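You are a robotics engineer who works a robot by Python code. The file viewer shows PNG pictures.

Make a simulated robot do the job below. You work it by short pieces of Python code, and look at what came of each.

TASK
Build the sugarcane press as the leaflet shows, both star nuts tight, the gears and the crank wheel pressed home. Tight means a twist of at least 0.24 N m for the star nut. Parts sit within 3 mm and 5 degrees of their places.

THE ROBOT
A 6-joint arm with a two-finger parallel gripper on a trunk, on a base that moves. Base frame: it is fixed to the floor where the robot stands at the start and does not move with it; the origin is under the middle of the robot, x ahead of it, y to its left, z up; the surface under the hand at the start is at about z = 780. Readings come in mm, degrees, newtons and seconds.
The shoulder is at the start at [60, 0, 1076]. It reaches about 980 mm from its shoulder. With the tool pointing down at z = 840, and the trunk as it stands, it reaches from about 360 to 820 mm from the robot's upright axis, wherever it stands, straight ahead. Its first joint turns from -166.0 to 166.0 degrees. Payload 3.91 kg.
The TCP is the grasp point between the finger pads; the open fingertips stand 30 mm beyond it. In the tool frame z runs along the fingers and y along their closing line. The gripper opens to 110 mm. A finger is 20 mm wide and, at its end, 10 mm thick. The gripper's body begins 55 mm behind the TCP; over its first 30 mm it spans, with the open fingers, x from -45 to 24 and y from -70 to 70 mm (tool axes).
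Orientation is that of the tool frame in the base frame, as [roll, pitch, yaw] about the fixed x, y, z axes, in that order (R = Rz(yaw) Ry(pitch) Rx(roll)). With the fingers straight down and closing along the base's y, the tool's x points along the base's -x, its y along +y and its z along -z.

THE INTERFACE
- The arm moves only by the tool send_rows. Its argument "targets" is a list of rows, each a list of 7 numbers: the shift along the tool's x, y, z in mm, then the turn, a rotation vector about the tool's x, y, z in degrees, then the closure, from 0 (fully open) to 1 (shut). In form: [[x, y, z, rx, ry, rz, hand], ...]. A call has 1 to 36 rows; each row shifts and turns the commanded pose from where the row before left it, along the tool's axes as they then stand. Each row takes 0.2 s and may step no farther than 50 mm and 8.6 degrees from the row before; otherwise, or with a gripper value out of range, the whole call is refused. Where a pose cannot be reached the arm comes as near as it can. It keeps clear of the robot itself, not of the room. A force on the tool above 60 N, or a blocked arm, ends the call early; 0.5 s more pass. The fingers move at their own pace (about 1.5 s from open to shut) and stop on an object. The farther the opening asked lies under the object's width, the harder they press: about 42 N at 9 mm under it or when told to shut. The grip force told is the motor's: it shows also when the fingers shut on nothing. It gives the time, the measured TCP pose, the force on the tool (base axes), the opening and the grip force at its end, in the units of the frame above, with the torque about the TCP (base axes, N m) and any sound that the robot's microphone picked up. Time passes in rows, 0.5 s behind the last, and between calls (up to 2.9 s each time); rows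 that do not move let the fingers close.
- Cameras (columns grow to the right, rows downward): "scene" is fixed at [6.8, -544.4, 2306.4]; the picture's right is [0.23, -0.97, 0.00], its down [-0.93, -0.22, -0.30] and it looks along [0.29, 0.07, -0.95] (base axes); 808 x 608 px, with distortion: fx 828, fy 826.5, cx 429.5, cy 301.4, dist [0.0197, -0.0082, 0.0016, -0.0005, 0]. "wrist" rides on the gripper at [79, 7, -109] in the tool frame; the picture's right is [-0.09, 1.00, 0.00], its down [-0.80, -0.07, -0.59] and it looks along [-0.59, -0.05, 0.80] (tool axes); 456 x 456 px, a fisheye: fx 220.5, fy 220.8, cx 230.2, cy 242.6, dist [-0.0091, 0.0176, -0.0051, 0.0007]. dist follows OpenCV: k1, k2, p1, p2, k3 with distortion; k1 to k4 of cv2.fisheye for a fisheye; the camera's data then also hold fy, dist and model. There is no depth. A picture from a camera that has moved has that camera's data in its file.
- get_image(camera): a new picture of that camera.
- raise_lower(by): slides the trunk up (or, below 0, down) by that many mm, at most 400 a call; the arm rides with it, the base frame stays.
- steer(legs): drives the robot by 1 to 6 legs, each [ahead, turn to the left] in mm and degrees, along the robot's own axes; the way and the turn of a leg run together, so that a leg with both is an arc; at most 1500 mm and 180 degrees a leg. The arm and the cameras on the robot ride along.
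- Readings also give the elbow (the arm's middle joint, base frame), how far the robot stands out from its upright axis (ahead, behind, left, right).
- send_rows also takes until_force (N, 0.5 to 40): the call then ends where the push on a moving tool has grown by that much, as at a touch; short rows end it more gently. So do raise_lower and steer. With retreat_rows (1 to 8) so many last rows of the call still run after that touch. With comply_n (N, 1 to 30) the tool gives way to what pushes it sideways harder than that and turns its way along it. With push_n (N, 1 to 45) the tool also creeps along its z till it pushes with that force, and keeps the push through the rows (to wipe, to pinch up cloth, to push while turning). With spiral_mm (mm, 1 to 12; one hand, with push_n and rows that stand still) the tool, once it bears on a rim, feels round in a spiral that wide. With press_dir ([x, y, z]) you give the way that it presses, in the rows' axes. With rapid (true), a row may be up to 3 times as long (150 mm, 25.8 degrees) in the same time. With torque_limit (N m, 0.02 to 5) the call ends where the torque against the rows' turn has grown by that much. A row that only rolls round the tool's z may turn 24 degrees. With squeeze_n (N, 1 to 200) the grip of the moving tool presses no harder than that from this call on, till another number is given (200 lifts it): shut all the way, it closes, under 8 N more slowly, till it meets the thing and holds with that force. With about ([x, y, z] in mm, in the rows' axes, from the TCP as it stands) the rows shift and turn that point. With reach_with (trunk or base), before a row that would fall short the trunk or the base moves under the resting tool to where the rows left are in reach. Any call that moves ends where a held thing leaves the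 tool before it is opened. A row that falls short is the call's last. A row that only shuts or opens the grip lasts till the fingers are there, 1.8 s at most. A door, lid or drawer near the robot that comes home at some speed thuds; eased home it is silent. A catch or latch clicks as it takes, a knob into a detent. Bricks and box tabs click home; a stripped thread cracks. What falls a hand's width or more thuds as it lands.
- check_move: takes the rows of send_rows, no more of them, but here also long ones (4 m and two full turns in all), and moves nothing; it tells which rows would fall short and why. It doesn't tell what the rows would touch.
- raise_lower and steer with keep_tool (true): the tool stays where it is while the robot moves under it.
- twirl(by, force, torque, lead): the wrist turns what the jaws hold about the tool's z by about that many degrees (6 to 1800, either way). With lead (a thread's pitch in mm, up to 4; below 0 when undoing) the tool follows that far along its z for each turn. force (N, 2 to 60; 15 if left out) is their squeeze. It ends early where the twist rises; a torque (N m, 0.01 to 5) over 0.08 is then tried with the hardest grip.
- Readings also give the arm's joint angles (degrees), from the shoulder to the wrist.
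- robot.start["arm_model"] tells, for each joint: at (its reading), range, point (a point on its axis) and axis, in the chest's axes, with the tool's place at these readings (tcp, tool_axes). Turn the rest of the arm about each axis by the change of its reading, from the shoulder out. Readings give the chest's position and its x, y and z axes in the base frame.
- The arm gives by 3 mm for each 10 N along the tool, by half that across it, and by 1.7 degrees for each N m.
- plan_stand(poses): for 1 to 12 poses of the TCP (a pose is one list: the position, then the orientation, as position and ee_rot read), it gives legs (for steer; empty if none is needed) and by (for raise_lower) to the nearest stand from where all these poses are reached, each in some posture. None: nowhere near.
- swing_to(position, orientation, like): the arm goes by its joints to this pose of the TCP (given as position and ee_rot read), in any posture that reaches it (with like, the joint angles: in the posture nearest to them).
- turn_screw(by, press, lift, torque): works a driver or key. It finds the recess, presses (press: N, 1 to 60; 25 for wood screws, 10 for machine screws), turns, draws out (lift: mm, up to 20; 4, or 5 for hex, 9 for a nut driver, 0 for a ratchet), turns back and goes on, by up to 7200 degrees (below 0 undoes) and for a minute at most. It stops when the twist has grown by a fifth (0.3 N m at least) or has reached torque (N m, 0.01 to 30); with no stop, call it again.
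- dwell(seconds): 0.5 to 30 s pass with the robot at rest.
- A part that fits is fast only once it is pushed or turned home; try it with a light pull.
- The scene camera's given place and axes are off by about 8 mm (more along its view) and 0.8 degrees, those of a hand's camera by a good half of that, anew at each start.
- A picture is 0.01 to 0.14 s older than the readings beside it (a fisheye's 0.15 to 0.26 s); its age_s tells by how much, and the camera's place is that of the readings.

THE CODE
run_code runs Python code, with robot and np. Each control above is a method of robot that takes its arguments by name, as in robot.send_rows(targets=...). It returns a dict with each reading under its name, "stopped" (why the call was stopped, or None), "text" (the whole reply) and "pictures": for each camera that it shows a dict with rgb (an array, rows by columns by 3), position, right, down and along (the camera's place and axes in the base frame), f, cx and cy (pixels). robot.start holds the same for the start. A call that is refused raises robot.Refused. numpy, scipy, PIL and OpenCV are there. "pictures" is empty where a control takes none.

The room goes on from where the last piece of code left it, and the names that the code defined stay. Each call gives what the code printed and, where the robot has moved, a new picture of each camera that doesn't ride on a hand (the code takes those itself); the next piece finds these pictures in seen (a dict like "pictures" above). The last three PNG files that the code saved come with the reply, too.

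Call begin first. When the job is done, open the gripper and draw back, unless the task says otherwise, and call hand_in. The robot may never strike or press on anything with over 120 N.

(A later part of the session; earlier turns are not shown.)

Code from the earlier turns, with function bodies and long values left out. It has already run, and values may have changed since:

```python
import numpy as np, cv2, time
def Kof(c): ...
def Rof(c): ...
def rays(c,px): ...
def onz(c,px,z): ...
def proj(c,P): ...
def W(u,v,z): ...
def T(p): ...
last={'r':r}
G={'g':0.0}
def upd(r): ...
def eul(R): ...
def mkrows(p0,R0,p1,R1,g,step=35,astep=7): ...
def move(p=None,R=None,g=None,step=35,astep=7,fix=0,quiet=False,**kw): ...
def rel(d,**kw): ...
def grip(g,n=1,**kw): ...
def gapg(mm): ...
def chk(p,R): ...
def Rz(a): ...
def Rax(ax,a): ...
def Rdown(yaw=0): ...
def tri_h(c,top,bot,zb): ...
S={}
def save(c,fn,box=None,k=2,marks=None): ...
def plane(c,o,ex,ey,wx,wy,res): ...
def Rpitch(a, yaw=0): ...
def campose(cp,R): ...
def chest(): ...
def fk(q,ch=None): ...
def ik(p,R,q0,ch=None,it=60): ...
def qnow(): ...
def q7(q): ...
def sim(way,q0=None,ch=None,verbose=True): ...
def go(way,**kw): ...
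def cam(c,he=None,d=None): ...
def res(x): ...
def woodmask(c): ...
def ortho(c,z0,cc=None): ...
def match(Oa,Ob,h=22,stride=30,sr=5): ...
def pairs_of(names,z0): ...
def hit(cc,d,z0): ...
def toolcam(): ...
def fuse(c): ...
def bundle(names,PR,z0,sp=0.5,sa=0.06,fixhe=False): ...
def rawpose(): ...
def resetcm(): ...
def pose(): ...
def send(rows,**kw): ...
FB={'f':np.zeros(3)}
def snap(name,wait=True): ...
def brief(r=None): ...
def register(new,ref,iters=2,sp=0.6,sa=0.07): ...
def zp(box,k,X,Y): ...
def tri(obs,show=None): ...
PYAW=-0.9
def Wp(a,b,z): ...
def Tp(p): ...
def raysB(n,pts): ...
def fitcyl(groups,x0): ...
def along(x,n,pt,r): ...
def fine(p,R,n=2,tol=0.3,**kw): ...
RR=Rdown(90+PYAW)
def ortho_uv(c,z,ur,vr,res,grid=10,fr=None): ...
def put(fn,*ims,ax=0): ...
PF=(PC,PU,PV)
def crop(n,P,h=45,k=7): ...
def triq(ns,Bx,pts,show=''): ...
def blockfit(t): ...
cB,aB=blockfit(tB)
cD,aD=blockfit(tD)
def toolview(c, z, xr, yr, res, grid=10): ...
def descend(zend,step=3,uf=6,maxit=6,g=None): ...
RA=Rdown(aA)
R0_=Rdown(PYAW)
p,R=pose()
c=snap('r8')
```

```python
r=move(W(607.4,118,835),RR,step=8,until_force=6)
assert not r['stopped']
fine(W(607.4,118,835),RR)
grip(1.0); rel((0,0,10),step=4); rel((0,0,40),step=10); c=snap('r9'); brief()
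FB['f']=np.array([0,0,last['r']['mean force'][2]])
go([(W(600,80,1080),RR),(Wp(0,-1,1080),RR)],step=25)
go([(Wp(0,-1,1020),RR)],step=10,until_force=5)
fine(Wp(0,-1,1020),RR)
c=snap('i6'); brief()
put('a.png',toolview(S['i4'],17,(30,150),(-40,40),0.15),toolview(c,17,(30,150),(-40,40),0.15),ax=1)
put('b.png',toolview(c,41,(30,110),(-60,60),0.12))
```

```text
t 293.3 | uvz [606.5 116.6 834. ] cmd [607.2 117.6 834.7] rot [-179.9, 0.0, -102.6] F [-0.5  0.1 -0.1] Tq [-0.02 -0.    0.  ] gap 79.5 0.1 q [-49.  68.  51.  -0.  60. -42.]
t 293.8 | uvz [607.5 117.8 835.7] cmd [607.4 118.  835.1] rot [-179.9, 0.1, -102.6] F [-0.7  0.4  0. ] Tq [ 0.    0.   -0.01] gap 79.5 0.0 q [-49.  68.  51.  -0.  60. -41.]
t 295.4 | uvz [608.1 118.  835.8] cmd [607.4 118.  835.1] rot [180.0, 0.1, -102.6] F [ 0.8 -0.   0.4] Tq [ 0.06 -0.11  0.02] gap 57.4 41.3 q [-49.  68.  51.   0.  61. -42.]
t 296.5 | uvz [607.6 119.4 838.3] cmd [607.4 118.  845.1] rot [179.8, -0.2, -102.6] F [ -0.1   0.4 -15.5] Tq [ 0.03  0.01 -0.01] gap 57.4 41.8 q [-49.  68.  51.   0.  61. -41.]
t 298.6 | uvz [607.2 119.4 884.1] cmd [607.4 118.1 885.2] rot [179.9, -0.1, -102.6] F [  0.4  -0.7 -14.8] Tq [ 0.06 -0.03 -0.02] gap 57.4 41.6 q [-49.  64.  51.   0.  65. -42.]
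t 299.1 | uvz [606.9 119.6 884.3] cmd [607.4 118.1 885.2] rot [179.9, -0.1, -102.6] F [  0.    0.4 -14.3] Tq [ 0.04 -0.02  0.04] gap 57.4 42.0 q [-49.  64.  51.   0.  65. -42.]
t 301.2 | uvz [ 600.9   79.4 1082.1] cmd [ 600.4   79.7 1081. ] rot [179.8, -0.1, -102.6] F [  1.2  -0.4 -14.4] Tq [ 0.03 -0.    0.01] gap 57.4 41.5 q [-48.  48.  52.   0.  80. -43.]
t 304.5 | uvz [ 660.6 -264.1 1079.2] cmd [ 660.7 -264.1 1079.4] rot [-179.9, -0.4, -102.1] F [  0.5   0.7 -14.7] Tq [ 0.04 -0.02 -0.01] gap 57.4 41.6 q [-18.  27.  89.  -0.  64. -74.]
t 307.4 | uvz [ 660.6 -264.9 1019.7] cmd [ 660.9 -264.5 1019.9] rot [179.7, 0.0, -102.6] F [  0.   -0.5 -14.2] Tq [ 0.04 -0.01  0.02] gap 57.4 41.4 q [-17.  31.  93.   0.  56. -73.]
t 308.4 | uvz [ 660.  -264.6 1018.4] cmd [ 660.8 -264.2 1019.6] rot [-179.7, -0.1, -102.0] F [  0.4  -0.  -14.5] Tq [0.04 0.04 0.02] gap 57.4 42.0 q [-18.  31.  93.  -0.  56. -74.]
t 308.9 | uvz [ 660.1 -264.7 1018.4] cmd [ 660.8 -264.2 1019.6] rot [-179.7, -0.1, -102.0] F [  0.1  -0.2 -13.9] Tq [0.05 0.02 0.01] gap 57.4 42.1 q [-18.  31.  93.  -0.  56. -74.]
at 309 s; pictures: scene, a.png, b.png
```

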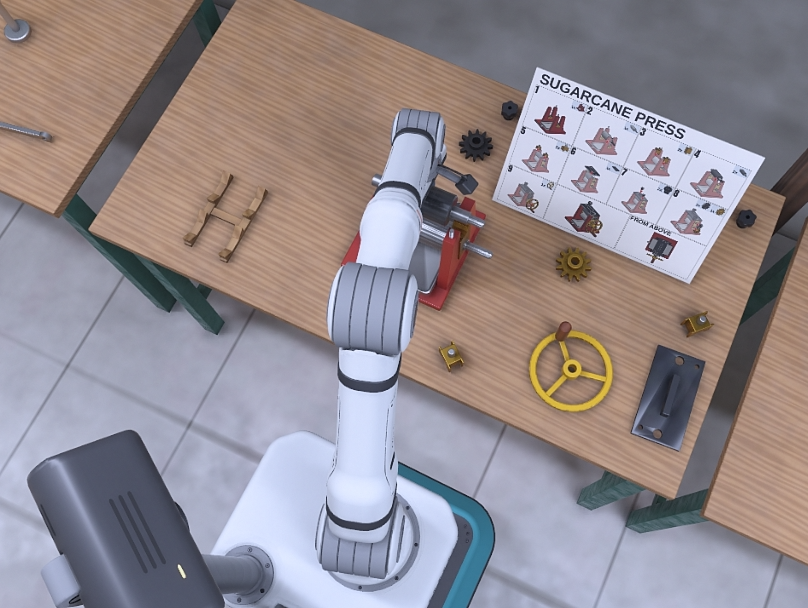

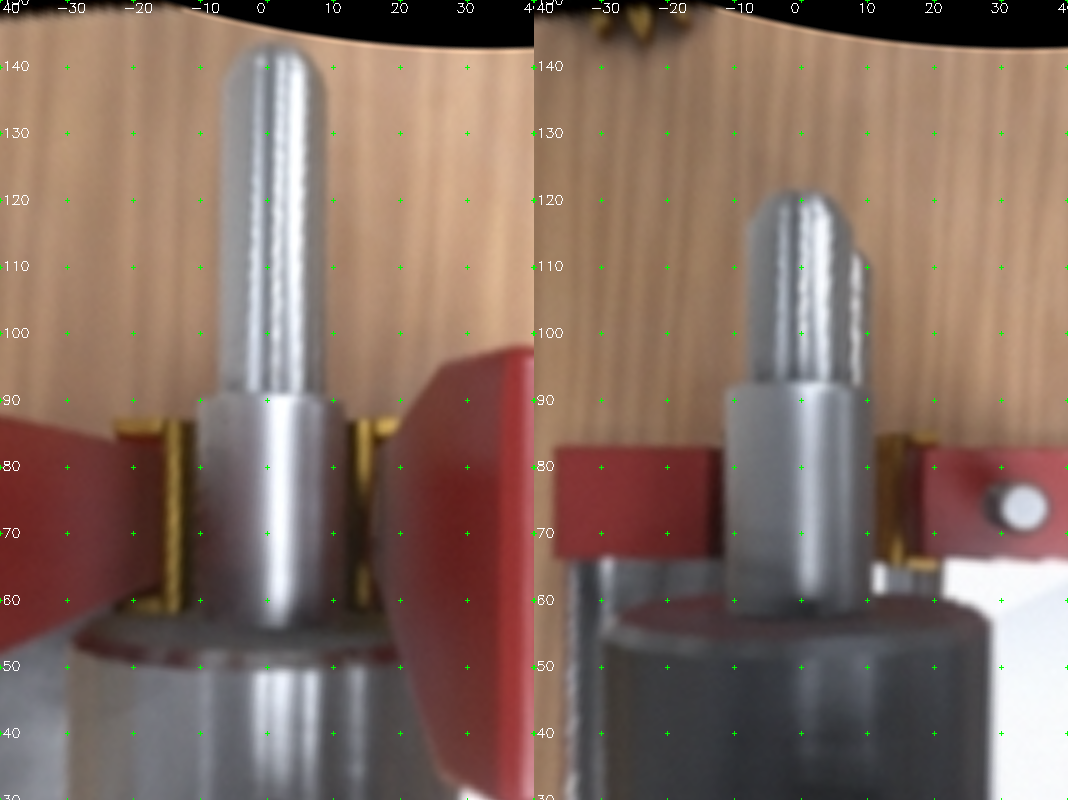

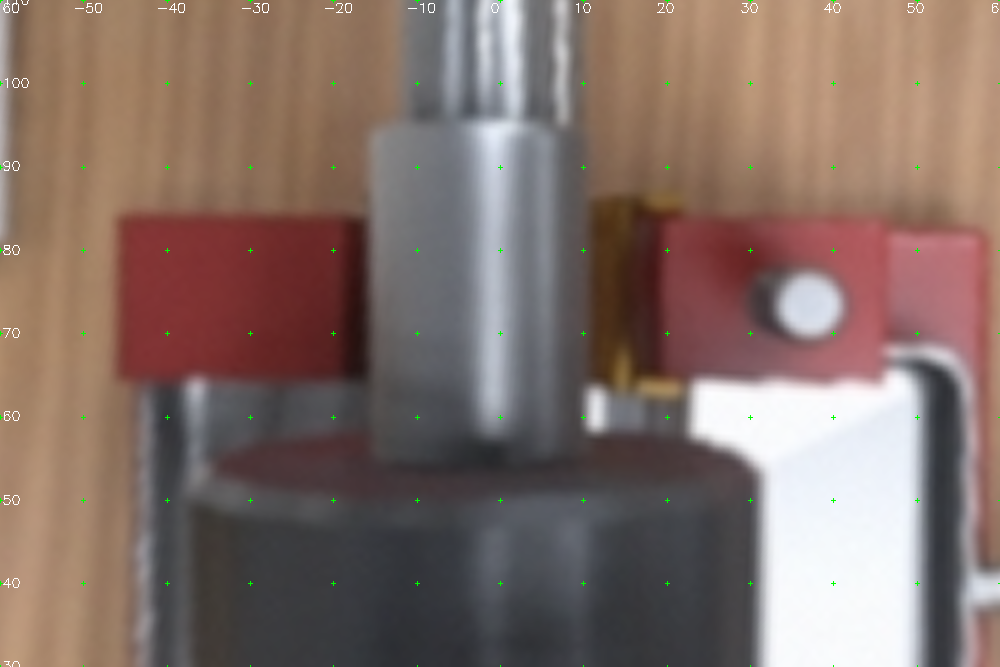

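```python
print(descend(985,step=6,uf=5))
print(descend(952,step=2,uf=5))
c=snap('i7'); put('a.png',toolview(c,17,(30,150),(-40,40),0.15))
```

```text
t 311.4 | uvz [ 661.5 -262.8  985.6] cmd [ 660.9 -263.9  985.1] rot [-179.7, -0.1, -102.0] F [ -0.1  -0.1 -14.2] Tq [ 0.04 -0.03  0.02] gap 57.4 41.7 q [-18.  33.  95.  -0.  52. -74.]
end
t 314.8 | uvz [ 660.9 -263.6  962.1] cmd [ 660.9 -263.9  962.1] rot [-179.7, 0.1, -102.2] F [ -1.3  -0.5 -13.3] Tq [ 0.11 -0.01  0.03] gap 57.4 41.2 q [-18.  35.  96.  -0.  49. -74.]
   >> stopped in row 15: the force on the tool changed by as much as was asked; the commanded pose now lies on the row's line, as far along as the tool got
t 315.3 | uvz [ 661.  -263.7  962.1] cmd [ 660.9 -263.9  962.1] rot [-179.7, 0.1, -102.2] F [ -0.5  -0.1 -13.4] Tq [ 0.08 -0.01 -0.01] gap 57.4 41.8 q [-18.  35.  96.  -0.  49. -74.]
bottom
at 316 s; pictures: scene, a.png
```

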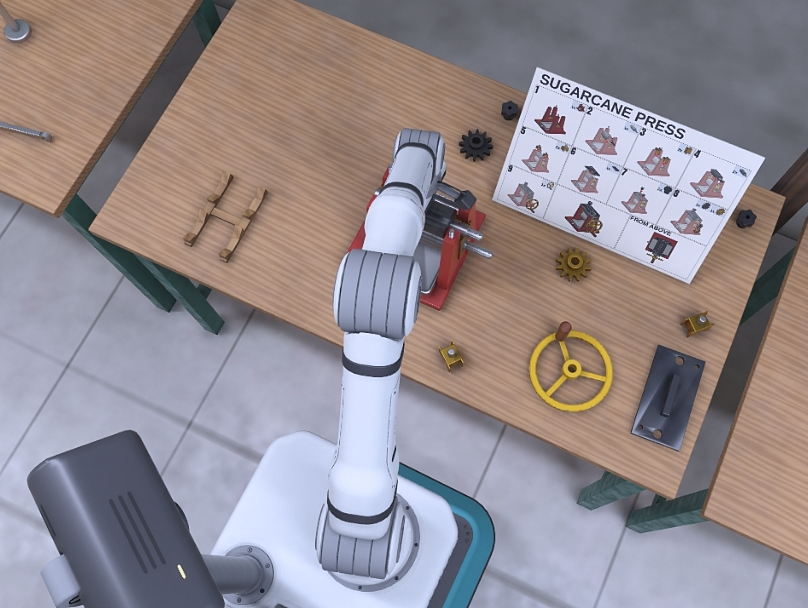

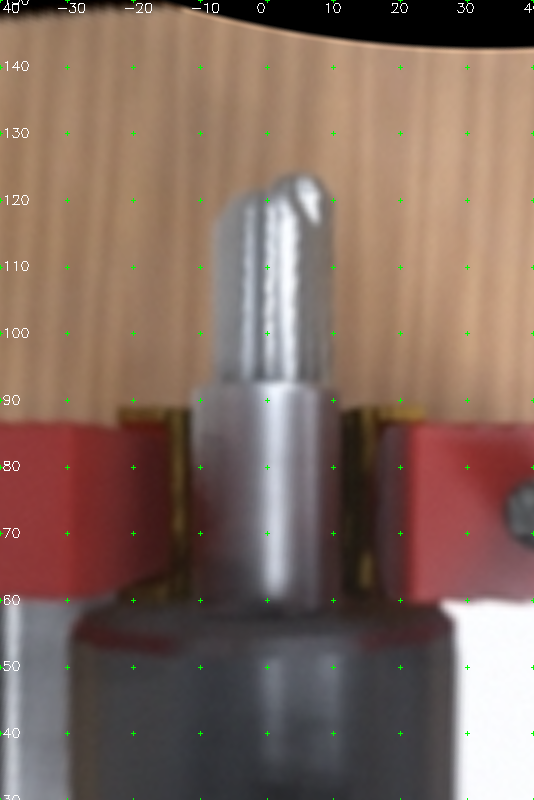

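```python
for i in range(4):
    send([[0,0,1.2,0,0,0,1.0]]); r=upd(robot.dwell(seconds=0.5)); brief()
    if r['mean force'][2]>-3: break
send([[0,0,-1.5,0,0,0,1.0]])
grip(gapg(80)); FB['f']=np.zeros(3); resetcm()
p,R=pose(); r=move(np.r_[p[:2],1060],RR,step=12,until_force=8)
c=snap('i8'); put('b.png',ortho_uv(c,944.5,(-60,60),(-160,100),0.2,fr=PF))
RB=Rdown(aB)
go([(W(560,-340,1075),Rdown(70)),(W(480,-405,1060),RB),(W(cB[0],cB[1],890),RB)],g=gapg(32))
r=move(W(cB[0],cB[1],846),RB,step=8,until_force=5)
fine(W(cB[0],cB[1],846),RB)
c=snap('t0')
put('a.png',toolview(c,32.5,(-35,45),(-40,40),0.1))
```

```text
t 316.8 | uvz [ 661.1 -263.7  962.1] cmd [ 661.  -263.8  960.7] rot [-179.8, 0.1, -102.2] F [-2.3 -0.5 -8. ] Tq [-0.31  0.07 -0.18] gap 57.4 41.8 q [-18.  35.  96.  -0.  49. -74.]
t 317.7 | uvz [ 661.1 -263.2  962.1] cmd [ 661.  -263.8  959.5] rot [-179.7, 0.1, -102.2] F [-1.4 -2.6 -5.6] Tq [0.32 0.08 0.14] gap 57.4 41.9 q [-18.  35.  96.  -0.  49. -73.]
t 318.5 | uvz [ 661.4 -262.9  961.9] cmd [ 661.  -263.7  958.5] rot [-179.7, 0.1, -102.2] F [-0.8 -2.2 -5.1] Tq [0.35 0.1  0.16] gap 57.4 41.1 q [-18.  35.  96.  -0.  49. -73.]
t 319.4 | uvz [ 661.3 -262.9  961.9] cmd [ 661.1 -263.7  957.4] rot [-179.6, 0.1, -102.1] F [1.  0.9 0.4] Tq [ 0.36 -0.01  0.09] gap 57.4 42.3 q [-18.  35.  96.  -0.  49. -73.]
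t 322.2 | uvz [ 661.4 -262.6  960.4] cmd [ 661.  -263.7  958.9] rot [180.0, -0.1, -102.3] F [ 0.3  0.1 -2.1] Tq [ 0.02 -0.04  0.  ] gap 80.4 0.0 q [-18.  35.  96.   0.  49. -73.]
t 326.6 | uvz [ 661.5 -264.6 1057.1] cmd [ 661.5 -263.7 1058.4] rot [-179.7, 0.2, -102.4] F [0.1 0.1 0.1] Tq [ 0.05 -0.02  0.01] gap 80.4 0.0 q [-17.  28.  91.   0.  60. -74.]
t 328.4 | uvz [ 557.8 -338.5 1075.1] cmd [ 559.  -339.3 1075. ] rot [-179.8, 0.1, -121.4] F [ 0.4 -0.2  1.1] Tq [-0.03 -0.04  0.01] gap 31.8 0.0 q [-12.  12. 112.   0.  55. -60.]
   !! off the command by [-2.22  1.76 -3.6 ]
t 329.5 | uvz [ 477.8 -403.2 1056.4] cmd [ 479.1 -404.3 1058.5] rot [180.0, 0.1, -141.8] F [-0.4  0.7  1. ] Tq [-0.02  0.05  0.03] gap 31.8 0.2 q [ -4.   3. 128.   0.  49. -48.]
t 331.0 | uvz [ 475.2 -407.6  891. ] cmd [ 474.8 -407.7  890.5] rot [180.0, 0.0, -141.7] F [-0.  -0.4  0.3] Tq [-0.01 -0.01  0.05] gap 31.8 0.0 q [ -3.  24. 136.   0.  21. -49.]
t 333.3 | uvz [ 474.7 -408.3  846.1] cmd [ 474.5 -407.9  846. ] rot [179.9, -0.2, -141.6] F [ 0.5 -0.6  1. ] Tq [0.04 0.02 0.  ] gap 31.8 0.1 q [ -3.  31. 136.   0.  14. -48.]
t 333.3 | uvz [ 474.7 -408.3  846.1] cmd [ 474.5 -407.9  846. ] rot [179.9, -0.2, -141.6] F [ 0.5 -0.6  1. ] Tq [0.04 0.02 0.  ] gap 31.8 0.1 q [ -3.  31. 136.   0.  14. -48.]
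at 334 s; pictures: scene, b.png, a.png
```

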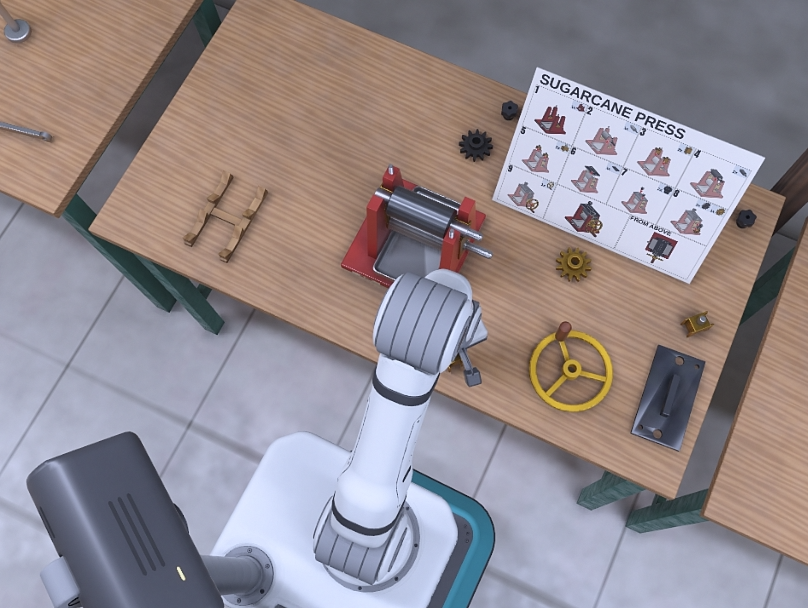

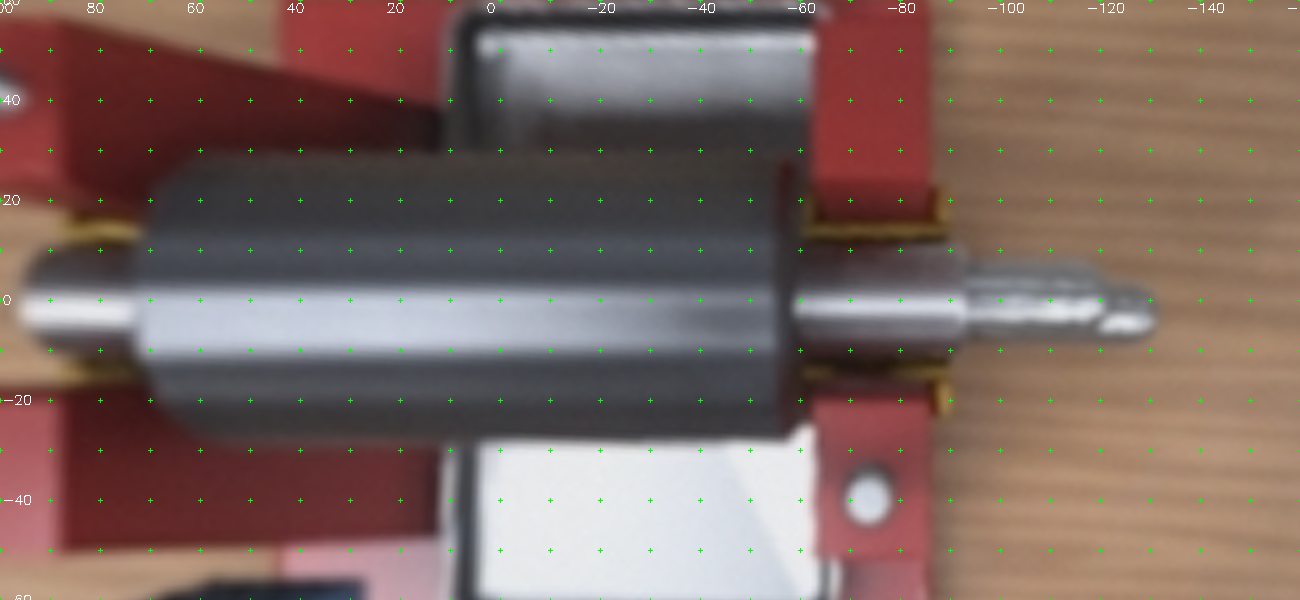

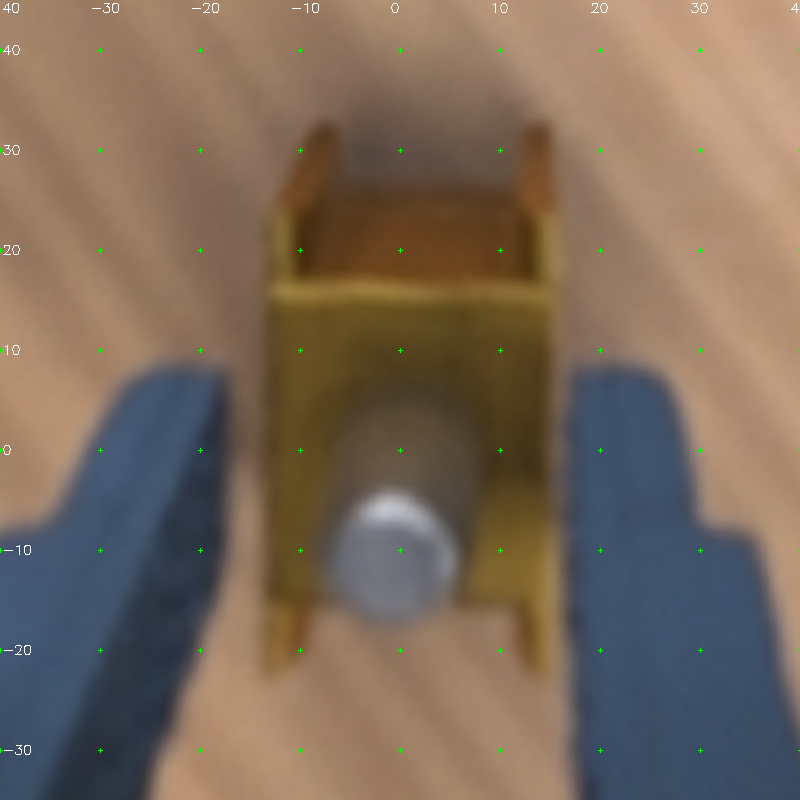

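```python
send([[0.6,0.9,0,0,0,0.6,G['g']]])
grip(1.0)
rel((0,0,30),step=10); c=snap('t1'); brief()
FB['f']=np.array([0,0,last['r']['mean force'][2]])
go([(W(480,-405,1095),RB),(Wp(0,-74.5,1095),R0_)],step=30)
r=move(Wp(0,-74.5,1053),R0_,step=6,until_force=4); fine(Wp(0,-74.5,1053),R0_)
c=snap('t2')
put('a.png',toolview(c,32.5,(-30,60),(-25,25),0.11),toolview(c,66,(-30,60),(-25,25),0.11),toolview(c,74,(-30,60),(-25,25),0.11),ax=1)
```

```text
t 335.2 | uvz [ 473.5 -408.   845.8] cmd [ 473.4 -407.9  846. ] rot [-180.0, 0.1, -142.2] F [ 0.1  0.1 -0.1] Tq [ 0.   -0.02 -0.03] gap 13.3 41.9 q [ -3.  30. 136.   0.  14. -48.]
t 336.3 | uvz [ 473.5 -407.2  875.1] cmd [ 473.4 -407.7  875.8] rot [179.9, 0.0, -142.2] F [ 0.3  0.2 -2.2] Tq [-0.01  0.01  0.02] gap 13.3 41.7 q [ -3.  26. 136.   0.  18. -48.]
t 336.8 | uvz [ 473.  -407.3  875.2] cmd [ 473.4 -407.7  875.8] rot [179.9, 0.0, -142.2] F [-0.3 -0.1 -2.1] Tq [0.02 0.04 0.  ] gap 13.3 41.3 q [ -3.  26. 136.   0.  18. -48.]
t 338.9 | uvz [ 481.1 -404.2 1094. ] cmd [ 480.6 -404.6 1094.5] rot [179.9, -0.1, -141.7] F [ 0.4 -0.3 -2.4] Tq [0.04 0.01 0.03] gap 13.3 42.2 q [ -4.   0. 124.   0.  56. -48.]
t 341.2 | uvz [ 659.2 -339.1 1094.6] cmd [ 659.5 -338.5 1094.8] rot [179.9, 0.1, 167.7] F [ 0.8  0.6 -1.6] Tq [ 0.02 -0.01  0.01] gap 13.3 41.8 q [-10.  24.  91.   0.  64.   9.]
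t 343.4 | uvz [ 662.1 -337.9 1055. ] cmd [ 660.8 -337.7 1053.8] rot [179.9, 0.1, 167.9] F [ 0.1  0.5 -2.4] Tq [-0.03 -0.01 -0.04] gap 13.3 41.6 q [-10.  27.  94.   0.  59.   9.]
t 344.2 | uvz [ 658.9 -338.  1053.1] cmd [ 659.7 -337.7 1053. ] rot [179.8, 0.1, 167.3] F [-0.2  0.8 -2.6] Tq [-0.    0.02 -0.01] gap 13.3 41.5 q [-10.  27.  94.   0.  59.  10.]
at 345 s; pictures: scene, a.png
```

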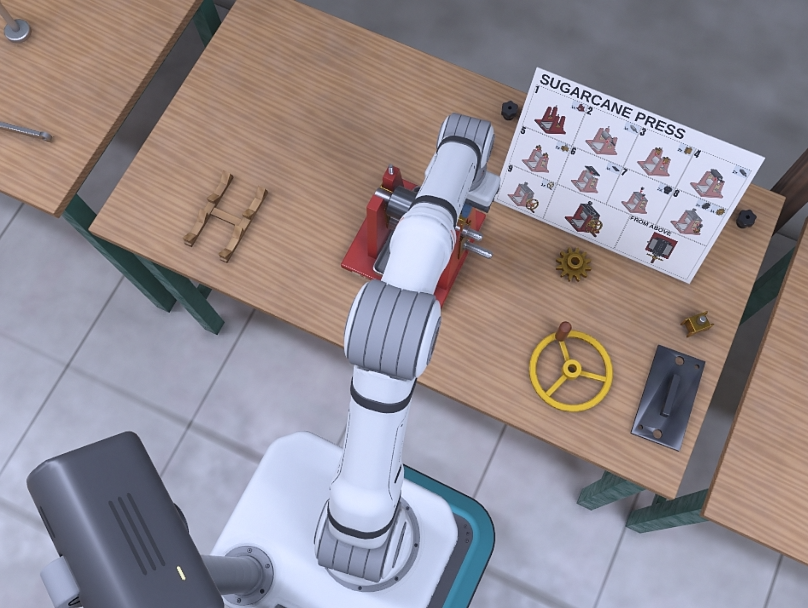

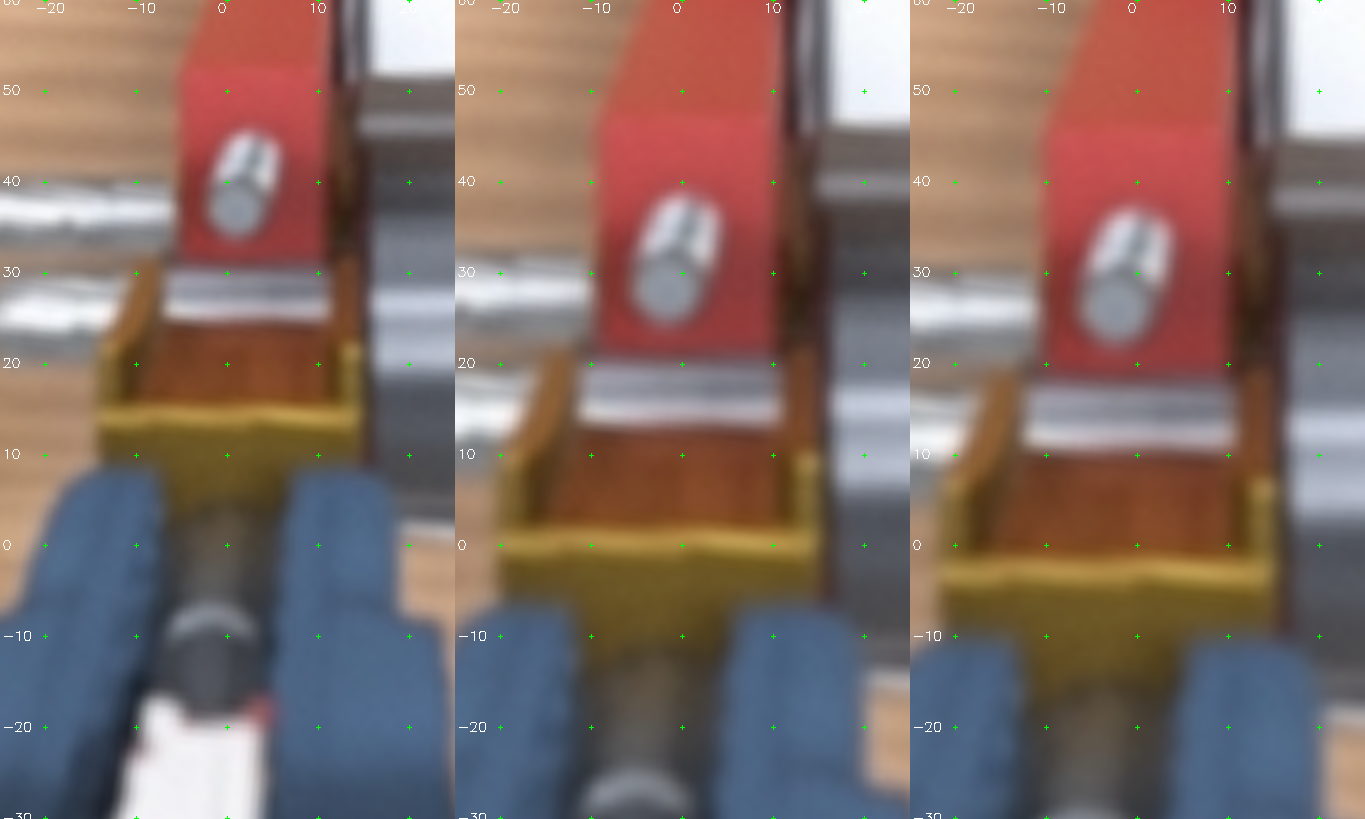

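```python
send([[0.9,0.1,0,0,0,0,1.0]])
print(descend(1004,step=2,uf=4))
c=snap('t3'); put('a.png',toolview(c,32.5,(-35,60),(-35,35),0.1))
```

```text
t 350.3 | uvz [ 657.9 -337.6 1011.6] cmd [ 658.7 -337.4 1011.6] rot [-179.9, -0.2, 167.2] F [-0.6 -0.  -0.8] Tq [-0.01 -0.01 -0.03] gap 13.3 42.1 q [-10.  29.  97.  -0.  54.  10.]
   >> stopped in row 23: the force on the tool changed by as much as was asked; the commanded pose now lies on the row's line, as far along as the tool got
t 350.8 | uvz [ 658.  -337.6 1011.6] cmd [ 658.7 -337.4 1011.6] rot [-179.8, -0.2, 167.3] F [-0.3  0.2 -1.9] Tq [-0.01  0.03  0.02] gap 13.3 41.6 q [-10.  29.  97.  -0.  54.  10.]
bottom
at 351 s; pictures: scene, a.png
```

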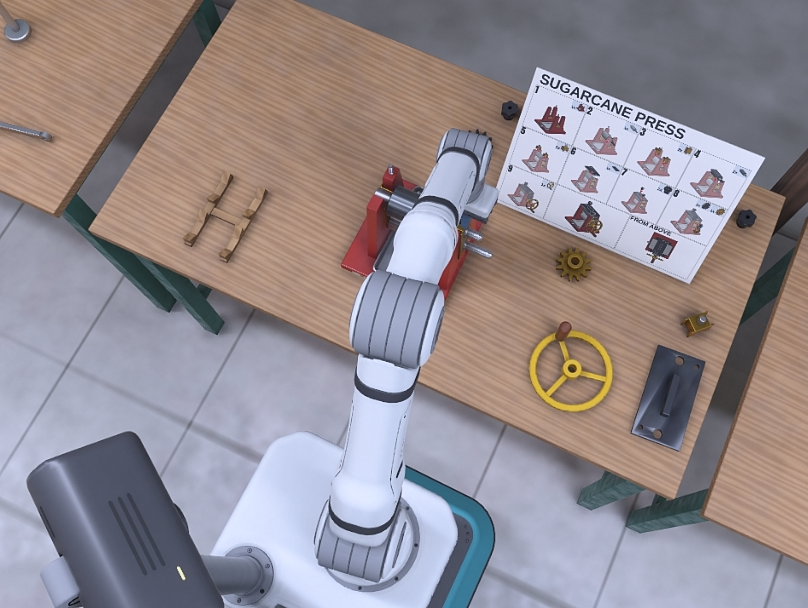

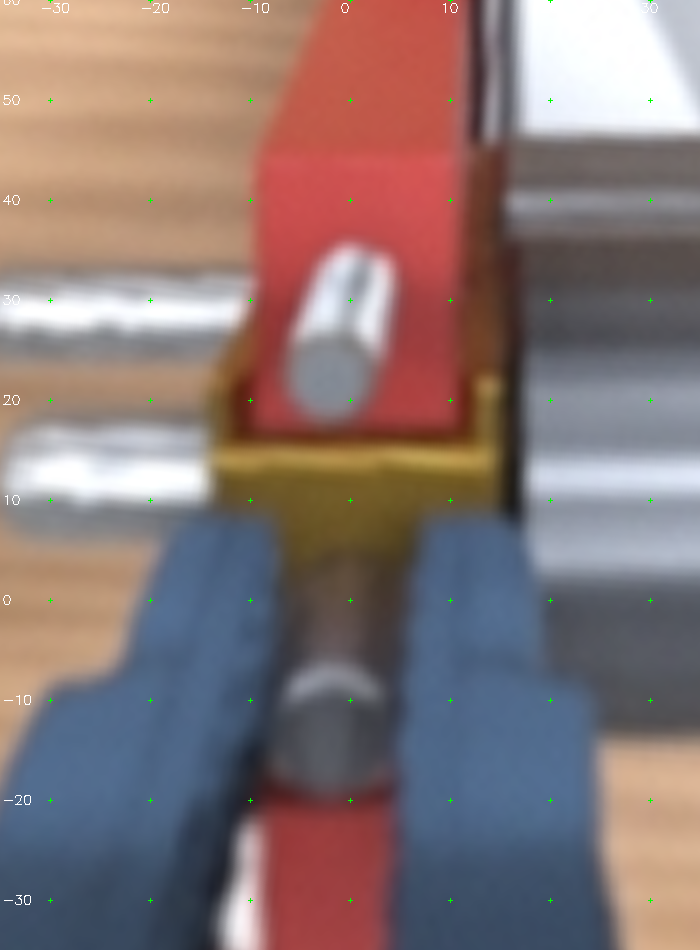

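```python
send([[0,0,0.8,0,0,0,1.0]]*2); r=upd(robot.dwell(seconds=0.5)); brief()
send([[0,0,-1.2,0,0,0,1.0]])
grip(gapg(32)); FB['f']=np.zeros(3)
p,R=pose(); r=move(np.r_[p[:2],1075],R,step=12,until_force=6)
RD=Rdown(aD)
go([(W(680,-600,1060),Rdown(-20)),(W(cD[0],cD[1],890),RD)])
r=move(W(cD[0],cD[1],846),RD,step=8,until_force=5)
fine(W(cD[0],cD[1],846),RD)
c=snap('t4')
put('a.png',toolview(c,32.5,(-35,45),(-40,40),0.1))
```

```text
t 352.5 | uvz [ 657.7 -337.6 1011.5] cmd [ 658.6 -337.4 1009.8] rot [180.0, 0.0, 167.3] F [1.1 0.  4.7] Tq [ 0.05 -0.03 -0.02] gap 13.3 41.7 q [-10.  29.  97.   0.  54.  10.]
t 353.7 | uvz [ 658.9 -338.4 1010.1] cmd [ 658.4 -337.5 1010.9] rot [180.0, -0.1, 167.3] F [0.9 0.8 0.4] Tq [0.01 0.03 0.03] gap 32.2 0.0 q [-10.  29.  97.   0.  53.  10.]
t 356.7 | uvz [ 658.4 -339.  1075.6] cmd [ 658.4 -337.8 1075.2] rot [180.0, 0.0, 167.3] F [-0.3  0.  -0.4] Tq [-0.05  0.01 -0.02] gap 32.2 0.2 q [-10.  25.  93.   0.  62.  10.]
t 358.8 | uvz [ 680.  -601.  1062.1] cmd [ 680.  -600.6 1061.3] rot [180.0, -0.2, 148.6] F [0.8 0.3 0.4] Tq [-0.03  0.    0.01] gap 32.2 0.0 q [16. 32. 84. -0. 64.  2.]
t 360.9 | uvz [ 722.5 -809.9  891.3] cmd [ 722.5 -809.4  890.9] rot [-179.9, -0.1, 123.7] F [-0.4 -0.9  0.2] Tq [-0.03  0.05  0.  ] gap 32.2 0.2 q [31. 63. 52. -0. 64. 12.]
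t 363.3 | uvz [ 722.9 -808.3  844.4] cmd [ 722.8 -808.4  845.3] rot [-179.9, -0.1, 123.7] F [0.1 0.  0.9] Tq [-0.01  0.02 -0.02] gap 32.2 0.1 q [31. 67. 53. -0. 61. 12.]
t 364.1 | uvz [ 722.8 -808.4  845.1] cmd [ 722.7 -808.5  845.8] rot [179.6, 0.1, 124.0] F [-0.3 -0.8  0.4] Tq [ 0.02  0.01 -0.01] gap 32.2 0.1 q [31. 66. 53.  0. 60. 11.]
at 365 s; pictures: scene, a.png
```

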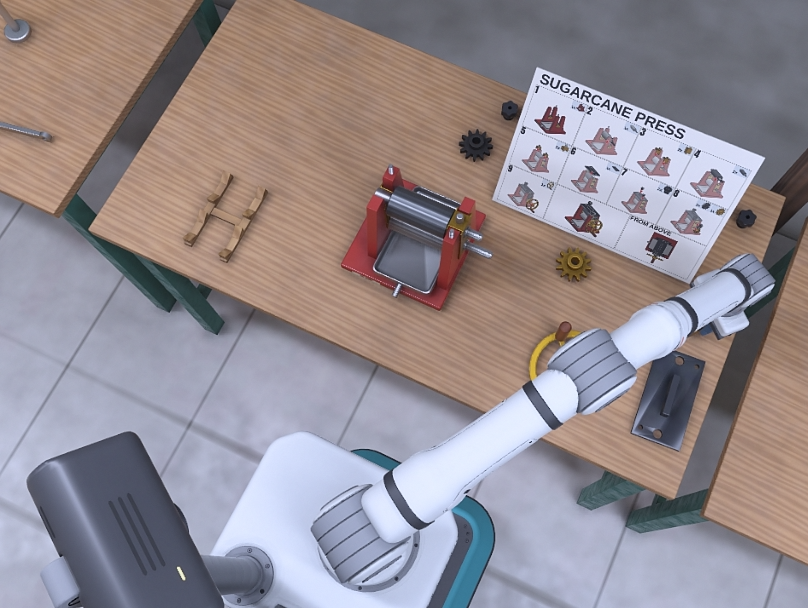

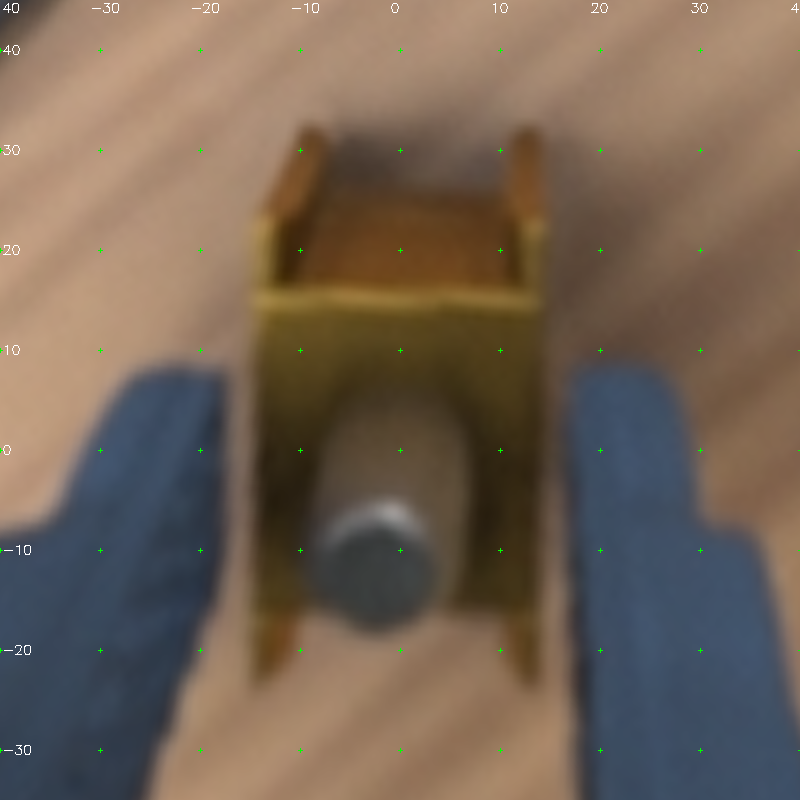

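```python
grip(1.0)
rel((0,0,30),step=10); c=snap('t5'); brief()
FB['f']=np.array([0,0,last['r']['mean force'][2]])
go([(W(660,-720,1020),RD),(W(650,-560,1100),Rdown(-20)),(Wp(0,73.7,1100),R0_)],step=30)
r=move(Wp(0,73.7,1053),R0_,step=6,until_force=4); fine(Wp(0,73.7,1053),R0_)
c=snap('t6')
put('a.png',toolview(c,32.5,(-30,60),(-25,25),0.11),toolview(c,66,(-30,60),(-25,25),0.11),toolview(c,74,(-30,60),(-25,25),0.11),ax=1)
```

```text
t 365.3 | uvz [ 723.3 -808.5  844.9] cmd [ 722.7 -808.5  845.8] rot [179.7, 0.1, 124.0] F [-0.1  0.4 -0.2] Tq [0.01 0.   0.  ] gap 13.2 41.8 q [31. 67. 53.  0. 60. 12.]
t 366.3 | uvz [ 721.4 -807.2  876.5] cmd [ 722.5 -808.2  875.9] rot [179.6, 0.1, 124.0] F [-0.8 -0.3 -2.2] Tq [0.01 0.01 0.01] gap 13.1 41.9 q [31. 64. 54.  0. 62. 12.]
t 366.8 | uvz [ 722.  -807.4  876.1] cmd [ 722.5 -808.2  875.9] rot [179.7, 0.1, 124.0] F [-0.1  0.2 -2.5] Tq [0.01 0.   0.01] gap 13.1 41.6 q [31. 64. 54.  0. 62. 12.]
t 368.8 | uvz [ 663.  -721.7 1020.3] cmd [ 661.3 -720.8 1020.1] rot [-180.0, 0.4, 124.2] F [-0.3  0.3 -1.8] Tq [-0.03 -0.02  0.  ] gap 13.1 42.6 q [27. 39. 79. -0. 62. 15.]
t 370.4 | uvz [ 652.2 -558.5 1101.3] cmd [ 651.2 -559.2 1100.7] rot [-179.7, 0.1, 148.1] F [ 0.3  0.5 -1.7] Tq [0.06 0.02 0.02] gap 13.1 41.7 q [13. 25. 90. -0. 66.  6.]
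t 373.6 | uvz [ 661. -189. 1100.] cmd [ 661.3 -189.1 1100. ] rot [-179.7, -0.1, 167.7] F [-0.3  0.9 -2.6] Tq [ 0.03  0.03 -0.01] gap 13.1 41.6 q [-25.  30.  81.  -0.  69.  24.]
t 376.0 | uvz [ 661.3 -188.1 1052. ] cmd [ 661.8 -188.8 1052.6] rot [179.6, 0.1, 167.8] F [-0.2 -0.1 -3.1] Tq [ 0.02  0.   -0.01] gap 13.1 41.4 q [-24.  32.  85.   0.  62.  23.]
t 376.9 | uvz [ 663.4 -189.2 1051.6] cmd [ 662.5 -189.4 1052.7] rot [-179.7, -0.1, 167.7] F [ 0.   0.4 -1.4] Tq [-0.01 -0.02 -0.01] gap 13.1 42.0 q [-25.  32.  85.  -0.  63.  24.]
at 377 s; pictures: scene, a.png
```

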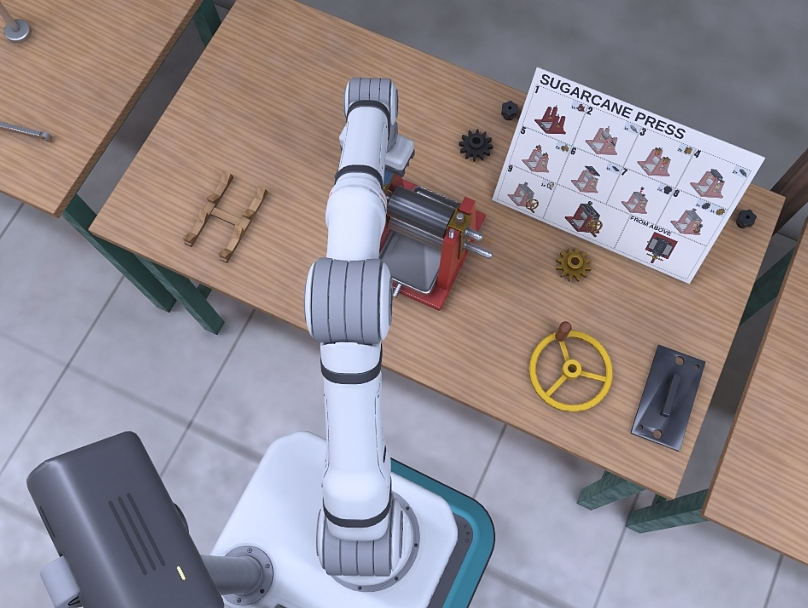

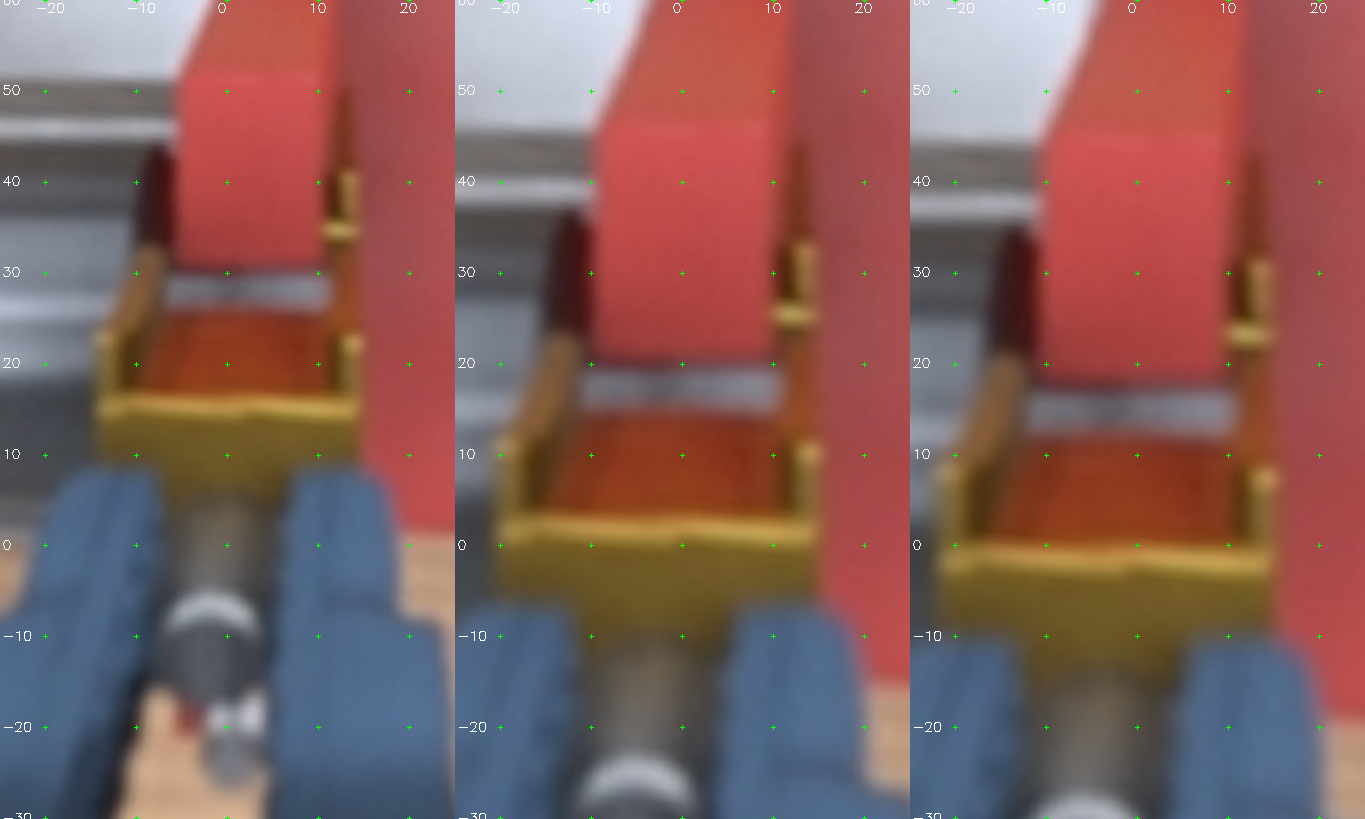

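```python
send([[-0.3,-0.2,0,0,0,0,1.0]])
res_=descend(1004,step=2,uf=4); print(res_)
c=snap('t7'); put('a.png',toolview(c,32.5,(-35,60),(-35,35),0.1))
assert res_=='bottom' and pose()[0][2]<1013
send([[0,0,0.8,0,0,0,1.0]]*2); r=upd(robot.dwell(seconds=0.5)); brief()
send([[0,0,-1.2,0,0,0,1.0]])
grip(gapg(32)); FB['f']=np.zeros(3)
p,R=pose(); r=move(np.r_[p[:2],1075],R,step=12,until_force=6)
go([(Wp(60,0,1075),R0_)],g=0); snap('u0')
go([(Wp(0,0,1075),Rdown(90))]); snap('u1')
go([(Wp(0,0,1075),Rdown(0)),(Wp(0,0,1075),Rdown(-90))]); snap('u2')
go([(W(600,-700,1050),Rdown(-45)),(W(640,-805,880),Rdown(0))]); snap('q0')
go([(W(570,-790,880),Rdown(-90))]); snap('q1')
go([(W(560,-810,880),Rdown(-150))]); snap('q2')
register(['q0','q1','q2'],['c0','c2','c9','c8','d1'])
register(['u0','u1','u2'],['f0','f2','f7','p0'])
put('b.png',*[ortho_uv(cam(S[n]),785,(460,680),(-870,-750),0.25) for n in ('q0','q1','q2')],ax=1)
put('c.png',*[ortho_uv(cam(S[n]),998,(-55,55),(-100,100),0.25,fr=PF) for n in ('u0','u1','u2')])
```

```text
t 380.3 | uvz [ 662.6 -189.4 1036.2] cmd [ 662.9 -189.5 1036.2] rot [-179.6, 0.1, 167.8] F [ 2.6  0.6 -2.4] Tq [ 0.02 -0.11  0.02] gap 13.1 41.7 q [-24.  33.  86.  -0.  61.  24.]
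   >> stopped in row 11: the force on the tool changed by as much as was asked; the commanded pose now lies on the row's line, as far along as the tool got
t 380.9 | uvz [ 662.6 -189.4 1036.2] cmd [ 662.9 -189.5 1036.2] rot [-179.7, 0.1, 167.8] F [ 1.4  0.3 -2.3] Tq [ 0.02 -0.09  0.  ] gap 13.1 41.9 q [-24.  33.  86.  -0.  61.  24.]
t 383.5 | uvz [ 662.2 -188.9 1024.8] cmd [ 663.  -189.2 1024.8] rot [-179.7, 0.1, 167.7] F [ 2.2  0.6 -2.4] Tq [ 0.01 -0.13  0.02] gap 13.1 42.1 q [-24.  34.  87.  -0.  59.  24.]
   >> stopped in row 8: the force on the tool changed by as much as was asked; the commanded pose now lies on the row's line, as far along as the tool got
t 384.0 | uvz [ 662.2 -188.9 1024.8] cmd [ 663.  -189.2 1024.8] rot [-179.8, 0.1, 167.7] F [ 1.9  0.1 -2.9] Tq [ 0.03 -0.13  0.02] gap 13.1 42.0 q [-24.  34.  87.  -0.  59.  24.]
t 386.8 | uvz [ 663.3 -188.3 1010.7] cmd [ 663.4 -189.  1010.7] rot [-179.7, 0.0, 167.8] F [ 0.6 -0.7 -2.3] Tq [-0.02 -0.    0.04] gap 13.1 42.2 q [-24.  35.  87.  -0.  58.  24.]
   >> stopped in row 10: the force on the tool changed by as much as was asked; the commanded pose now lies on the row's line, as far along as the tool got
t 387.3 | uvz [ 663.3 -188.3 1010.7] cmd [ 663.4 -189.  1010.7] rot [-179.7, 0.0, 167.8] F [ 0.2 -0.3 -1.7] Tq [ 0.02 -0.04  0.  ] gap 13.1 42.2 q [-24.  35.  87.  -0.  58.  24.]
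bottom
t 388.8 | uvz [ 663.3 -188.3 1010.6] cmd [ 663.4 -189.  1009.4] rot [-179.8, 0.0, 167.8] F [-0.6 -0.5  0.3] Tq [ 0.01 -0.04  0.  ] gap 13.1 42.4 q [-24.  35.  87.  -0.  58.  24.]
t 389.9 | uvz [ 662.8 -189.3 1012.3] cmd [ 663.4 -188.9 1010.6] rot [-179.7, 0.0, 167.8] F [-0.7 -0.3 -1. ] Tq [ 0.   -0.06 -0.01] gap 32.1 0.1 q [-24.  35.  87.  -0.  58.  24.]
t 392.9 | uvz [ 663.1 -188.7 1074.9] cmd [ 663.3 -188.9 1075. ] rot [-179.8, 0.0, 167.8] F [0.8 0.8 0.5] Tq [-0.02 -0.04  0.02] gap 32.1 0.1 q [-24.  31.  83.  -0.  66.  24.]
t 393.9 | uvz [ 718.9 -266.3 1074.9] cmd [ 720.5 -264.6 1075. ] rot [179.8, 0.0, 167.4] F [-0.6  0.5 -0.3] Tq [ 0.03  0.03 -0.02] gap 96.0 0.9 q [-16.  36.  76.   0.  69.  15.]
t 397.5 | uvz [ 661.2 -261.9 1075.3] cmd [ 661.2 -262.3 1075.2] rot [179.9, 0.1, -101.4] F [0.1 0.2 0.2] Tq [-0.   -0.04 -0.01] gap 109.9 0.1 q [-18.  28.  89.   0.  63. -74.]
t 401.1 | uvz [ 659.9 -264.5 1075.4] cmd [ 660.3 -264.1 1075.3] rot [-180.0, -0.1, 168.5] F [-0.5 -0.3  0.5] Tq [ 0.02 -0.01  0.03] gap 109.9 0.0 q [-18.  28.  89.  -0.  63.  16.]
t 404.1 | uvz [ 662.5 -262.7 1075. ] cmd [ 662.1 -262.8 1075. ] rot [-180.0, 0.2, 78.4] F [ 0.   0.4 -0.2] Tq [0. 0. 0.] gap 109.9 0.0 q [-18.  28.  89.  -0.  63. 106.]
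   !! off the command by [-1.52  0.47 -3.9 ]
t 407.7 | uvz [ 598.5 -699.5 1046.1] cmd [ 598.7 -699.6 1046.8] rot [179.5, -0.2, 123.4] F [-0.2  0.4  0.5] Tq [-0.01  0.03  0.02] gap 109.9 0.1 q [29. 28. 92.  1. 59. 14.]
t 409.7 | uvz [ 640.6 -806.   879.9] cmd [ 640.4 -805.6  879.9] rot [-179.7, 0.1, 168.5] F [ 0.5 -0.3  0.8] Tq [0.03 0.04 0.01] gap 109.9 0.0 q [ 35.  53.  76.  -0.  51. -36.]
t 413.2 | uvz [ 571.  -790.8  882.2] cmd [ 570.7 -790.6  881.5] rot [179.8, 0.1, 78.3] F [-0.2  0.2  0.7] Tq [-0.01  0.03  0.02] gap 109.9 0.1 q [38. 45. 92.  0. 42. 51.]
t 416.0 | uvz [ 562.4 -810.1  880.3] cmd [ 561.4 -810.1  880.2] rot [-179.9, -0.1, 18.6] F [ 0.6  0.1 -0.3] Tq [ 0.03 -0.01  0.01] gap 109.9 0.1 q [ 40.  46.  91.   0.  43. 108.]
q0 96 [-0.38 -0.98  0.12] [-0.02  0.01  0.04]
q1 122 [-0.45  0.57  0.05] [-0.01  0.02 -0.02]
q2 73 [-0.43  1.25 -0.48] [ 0.03 -0.01 -0.07]
u0 300 [0.04 0.08 0.31] [ 0.07 -0.02 -0.  ]
u1 276 [-0.33 -0.18 -0.9 ] [0.06 0.03 0.1 ]
u2 302 [0.15 0.15 0.28] [0.03 0.05 0.04]
at 417 s; pictures: scene, a.png, b.png, c.png
```

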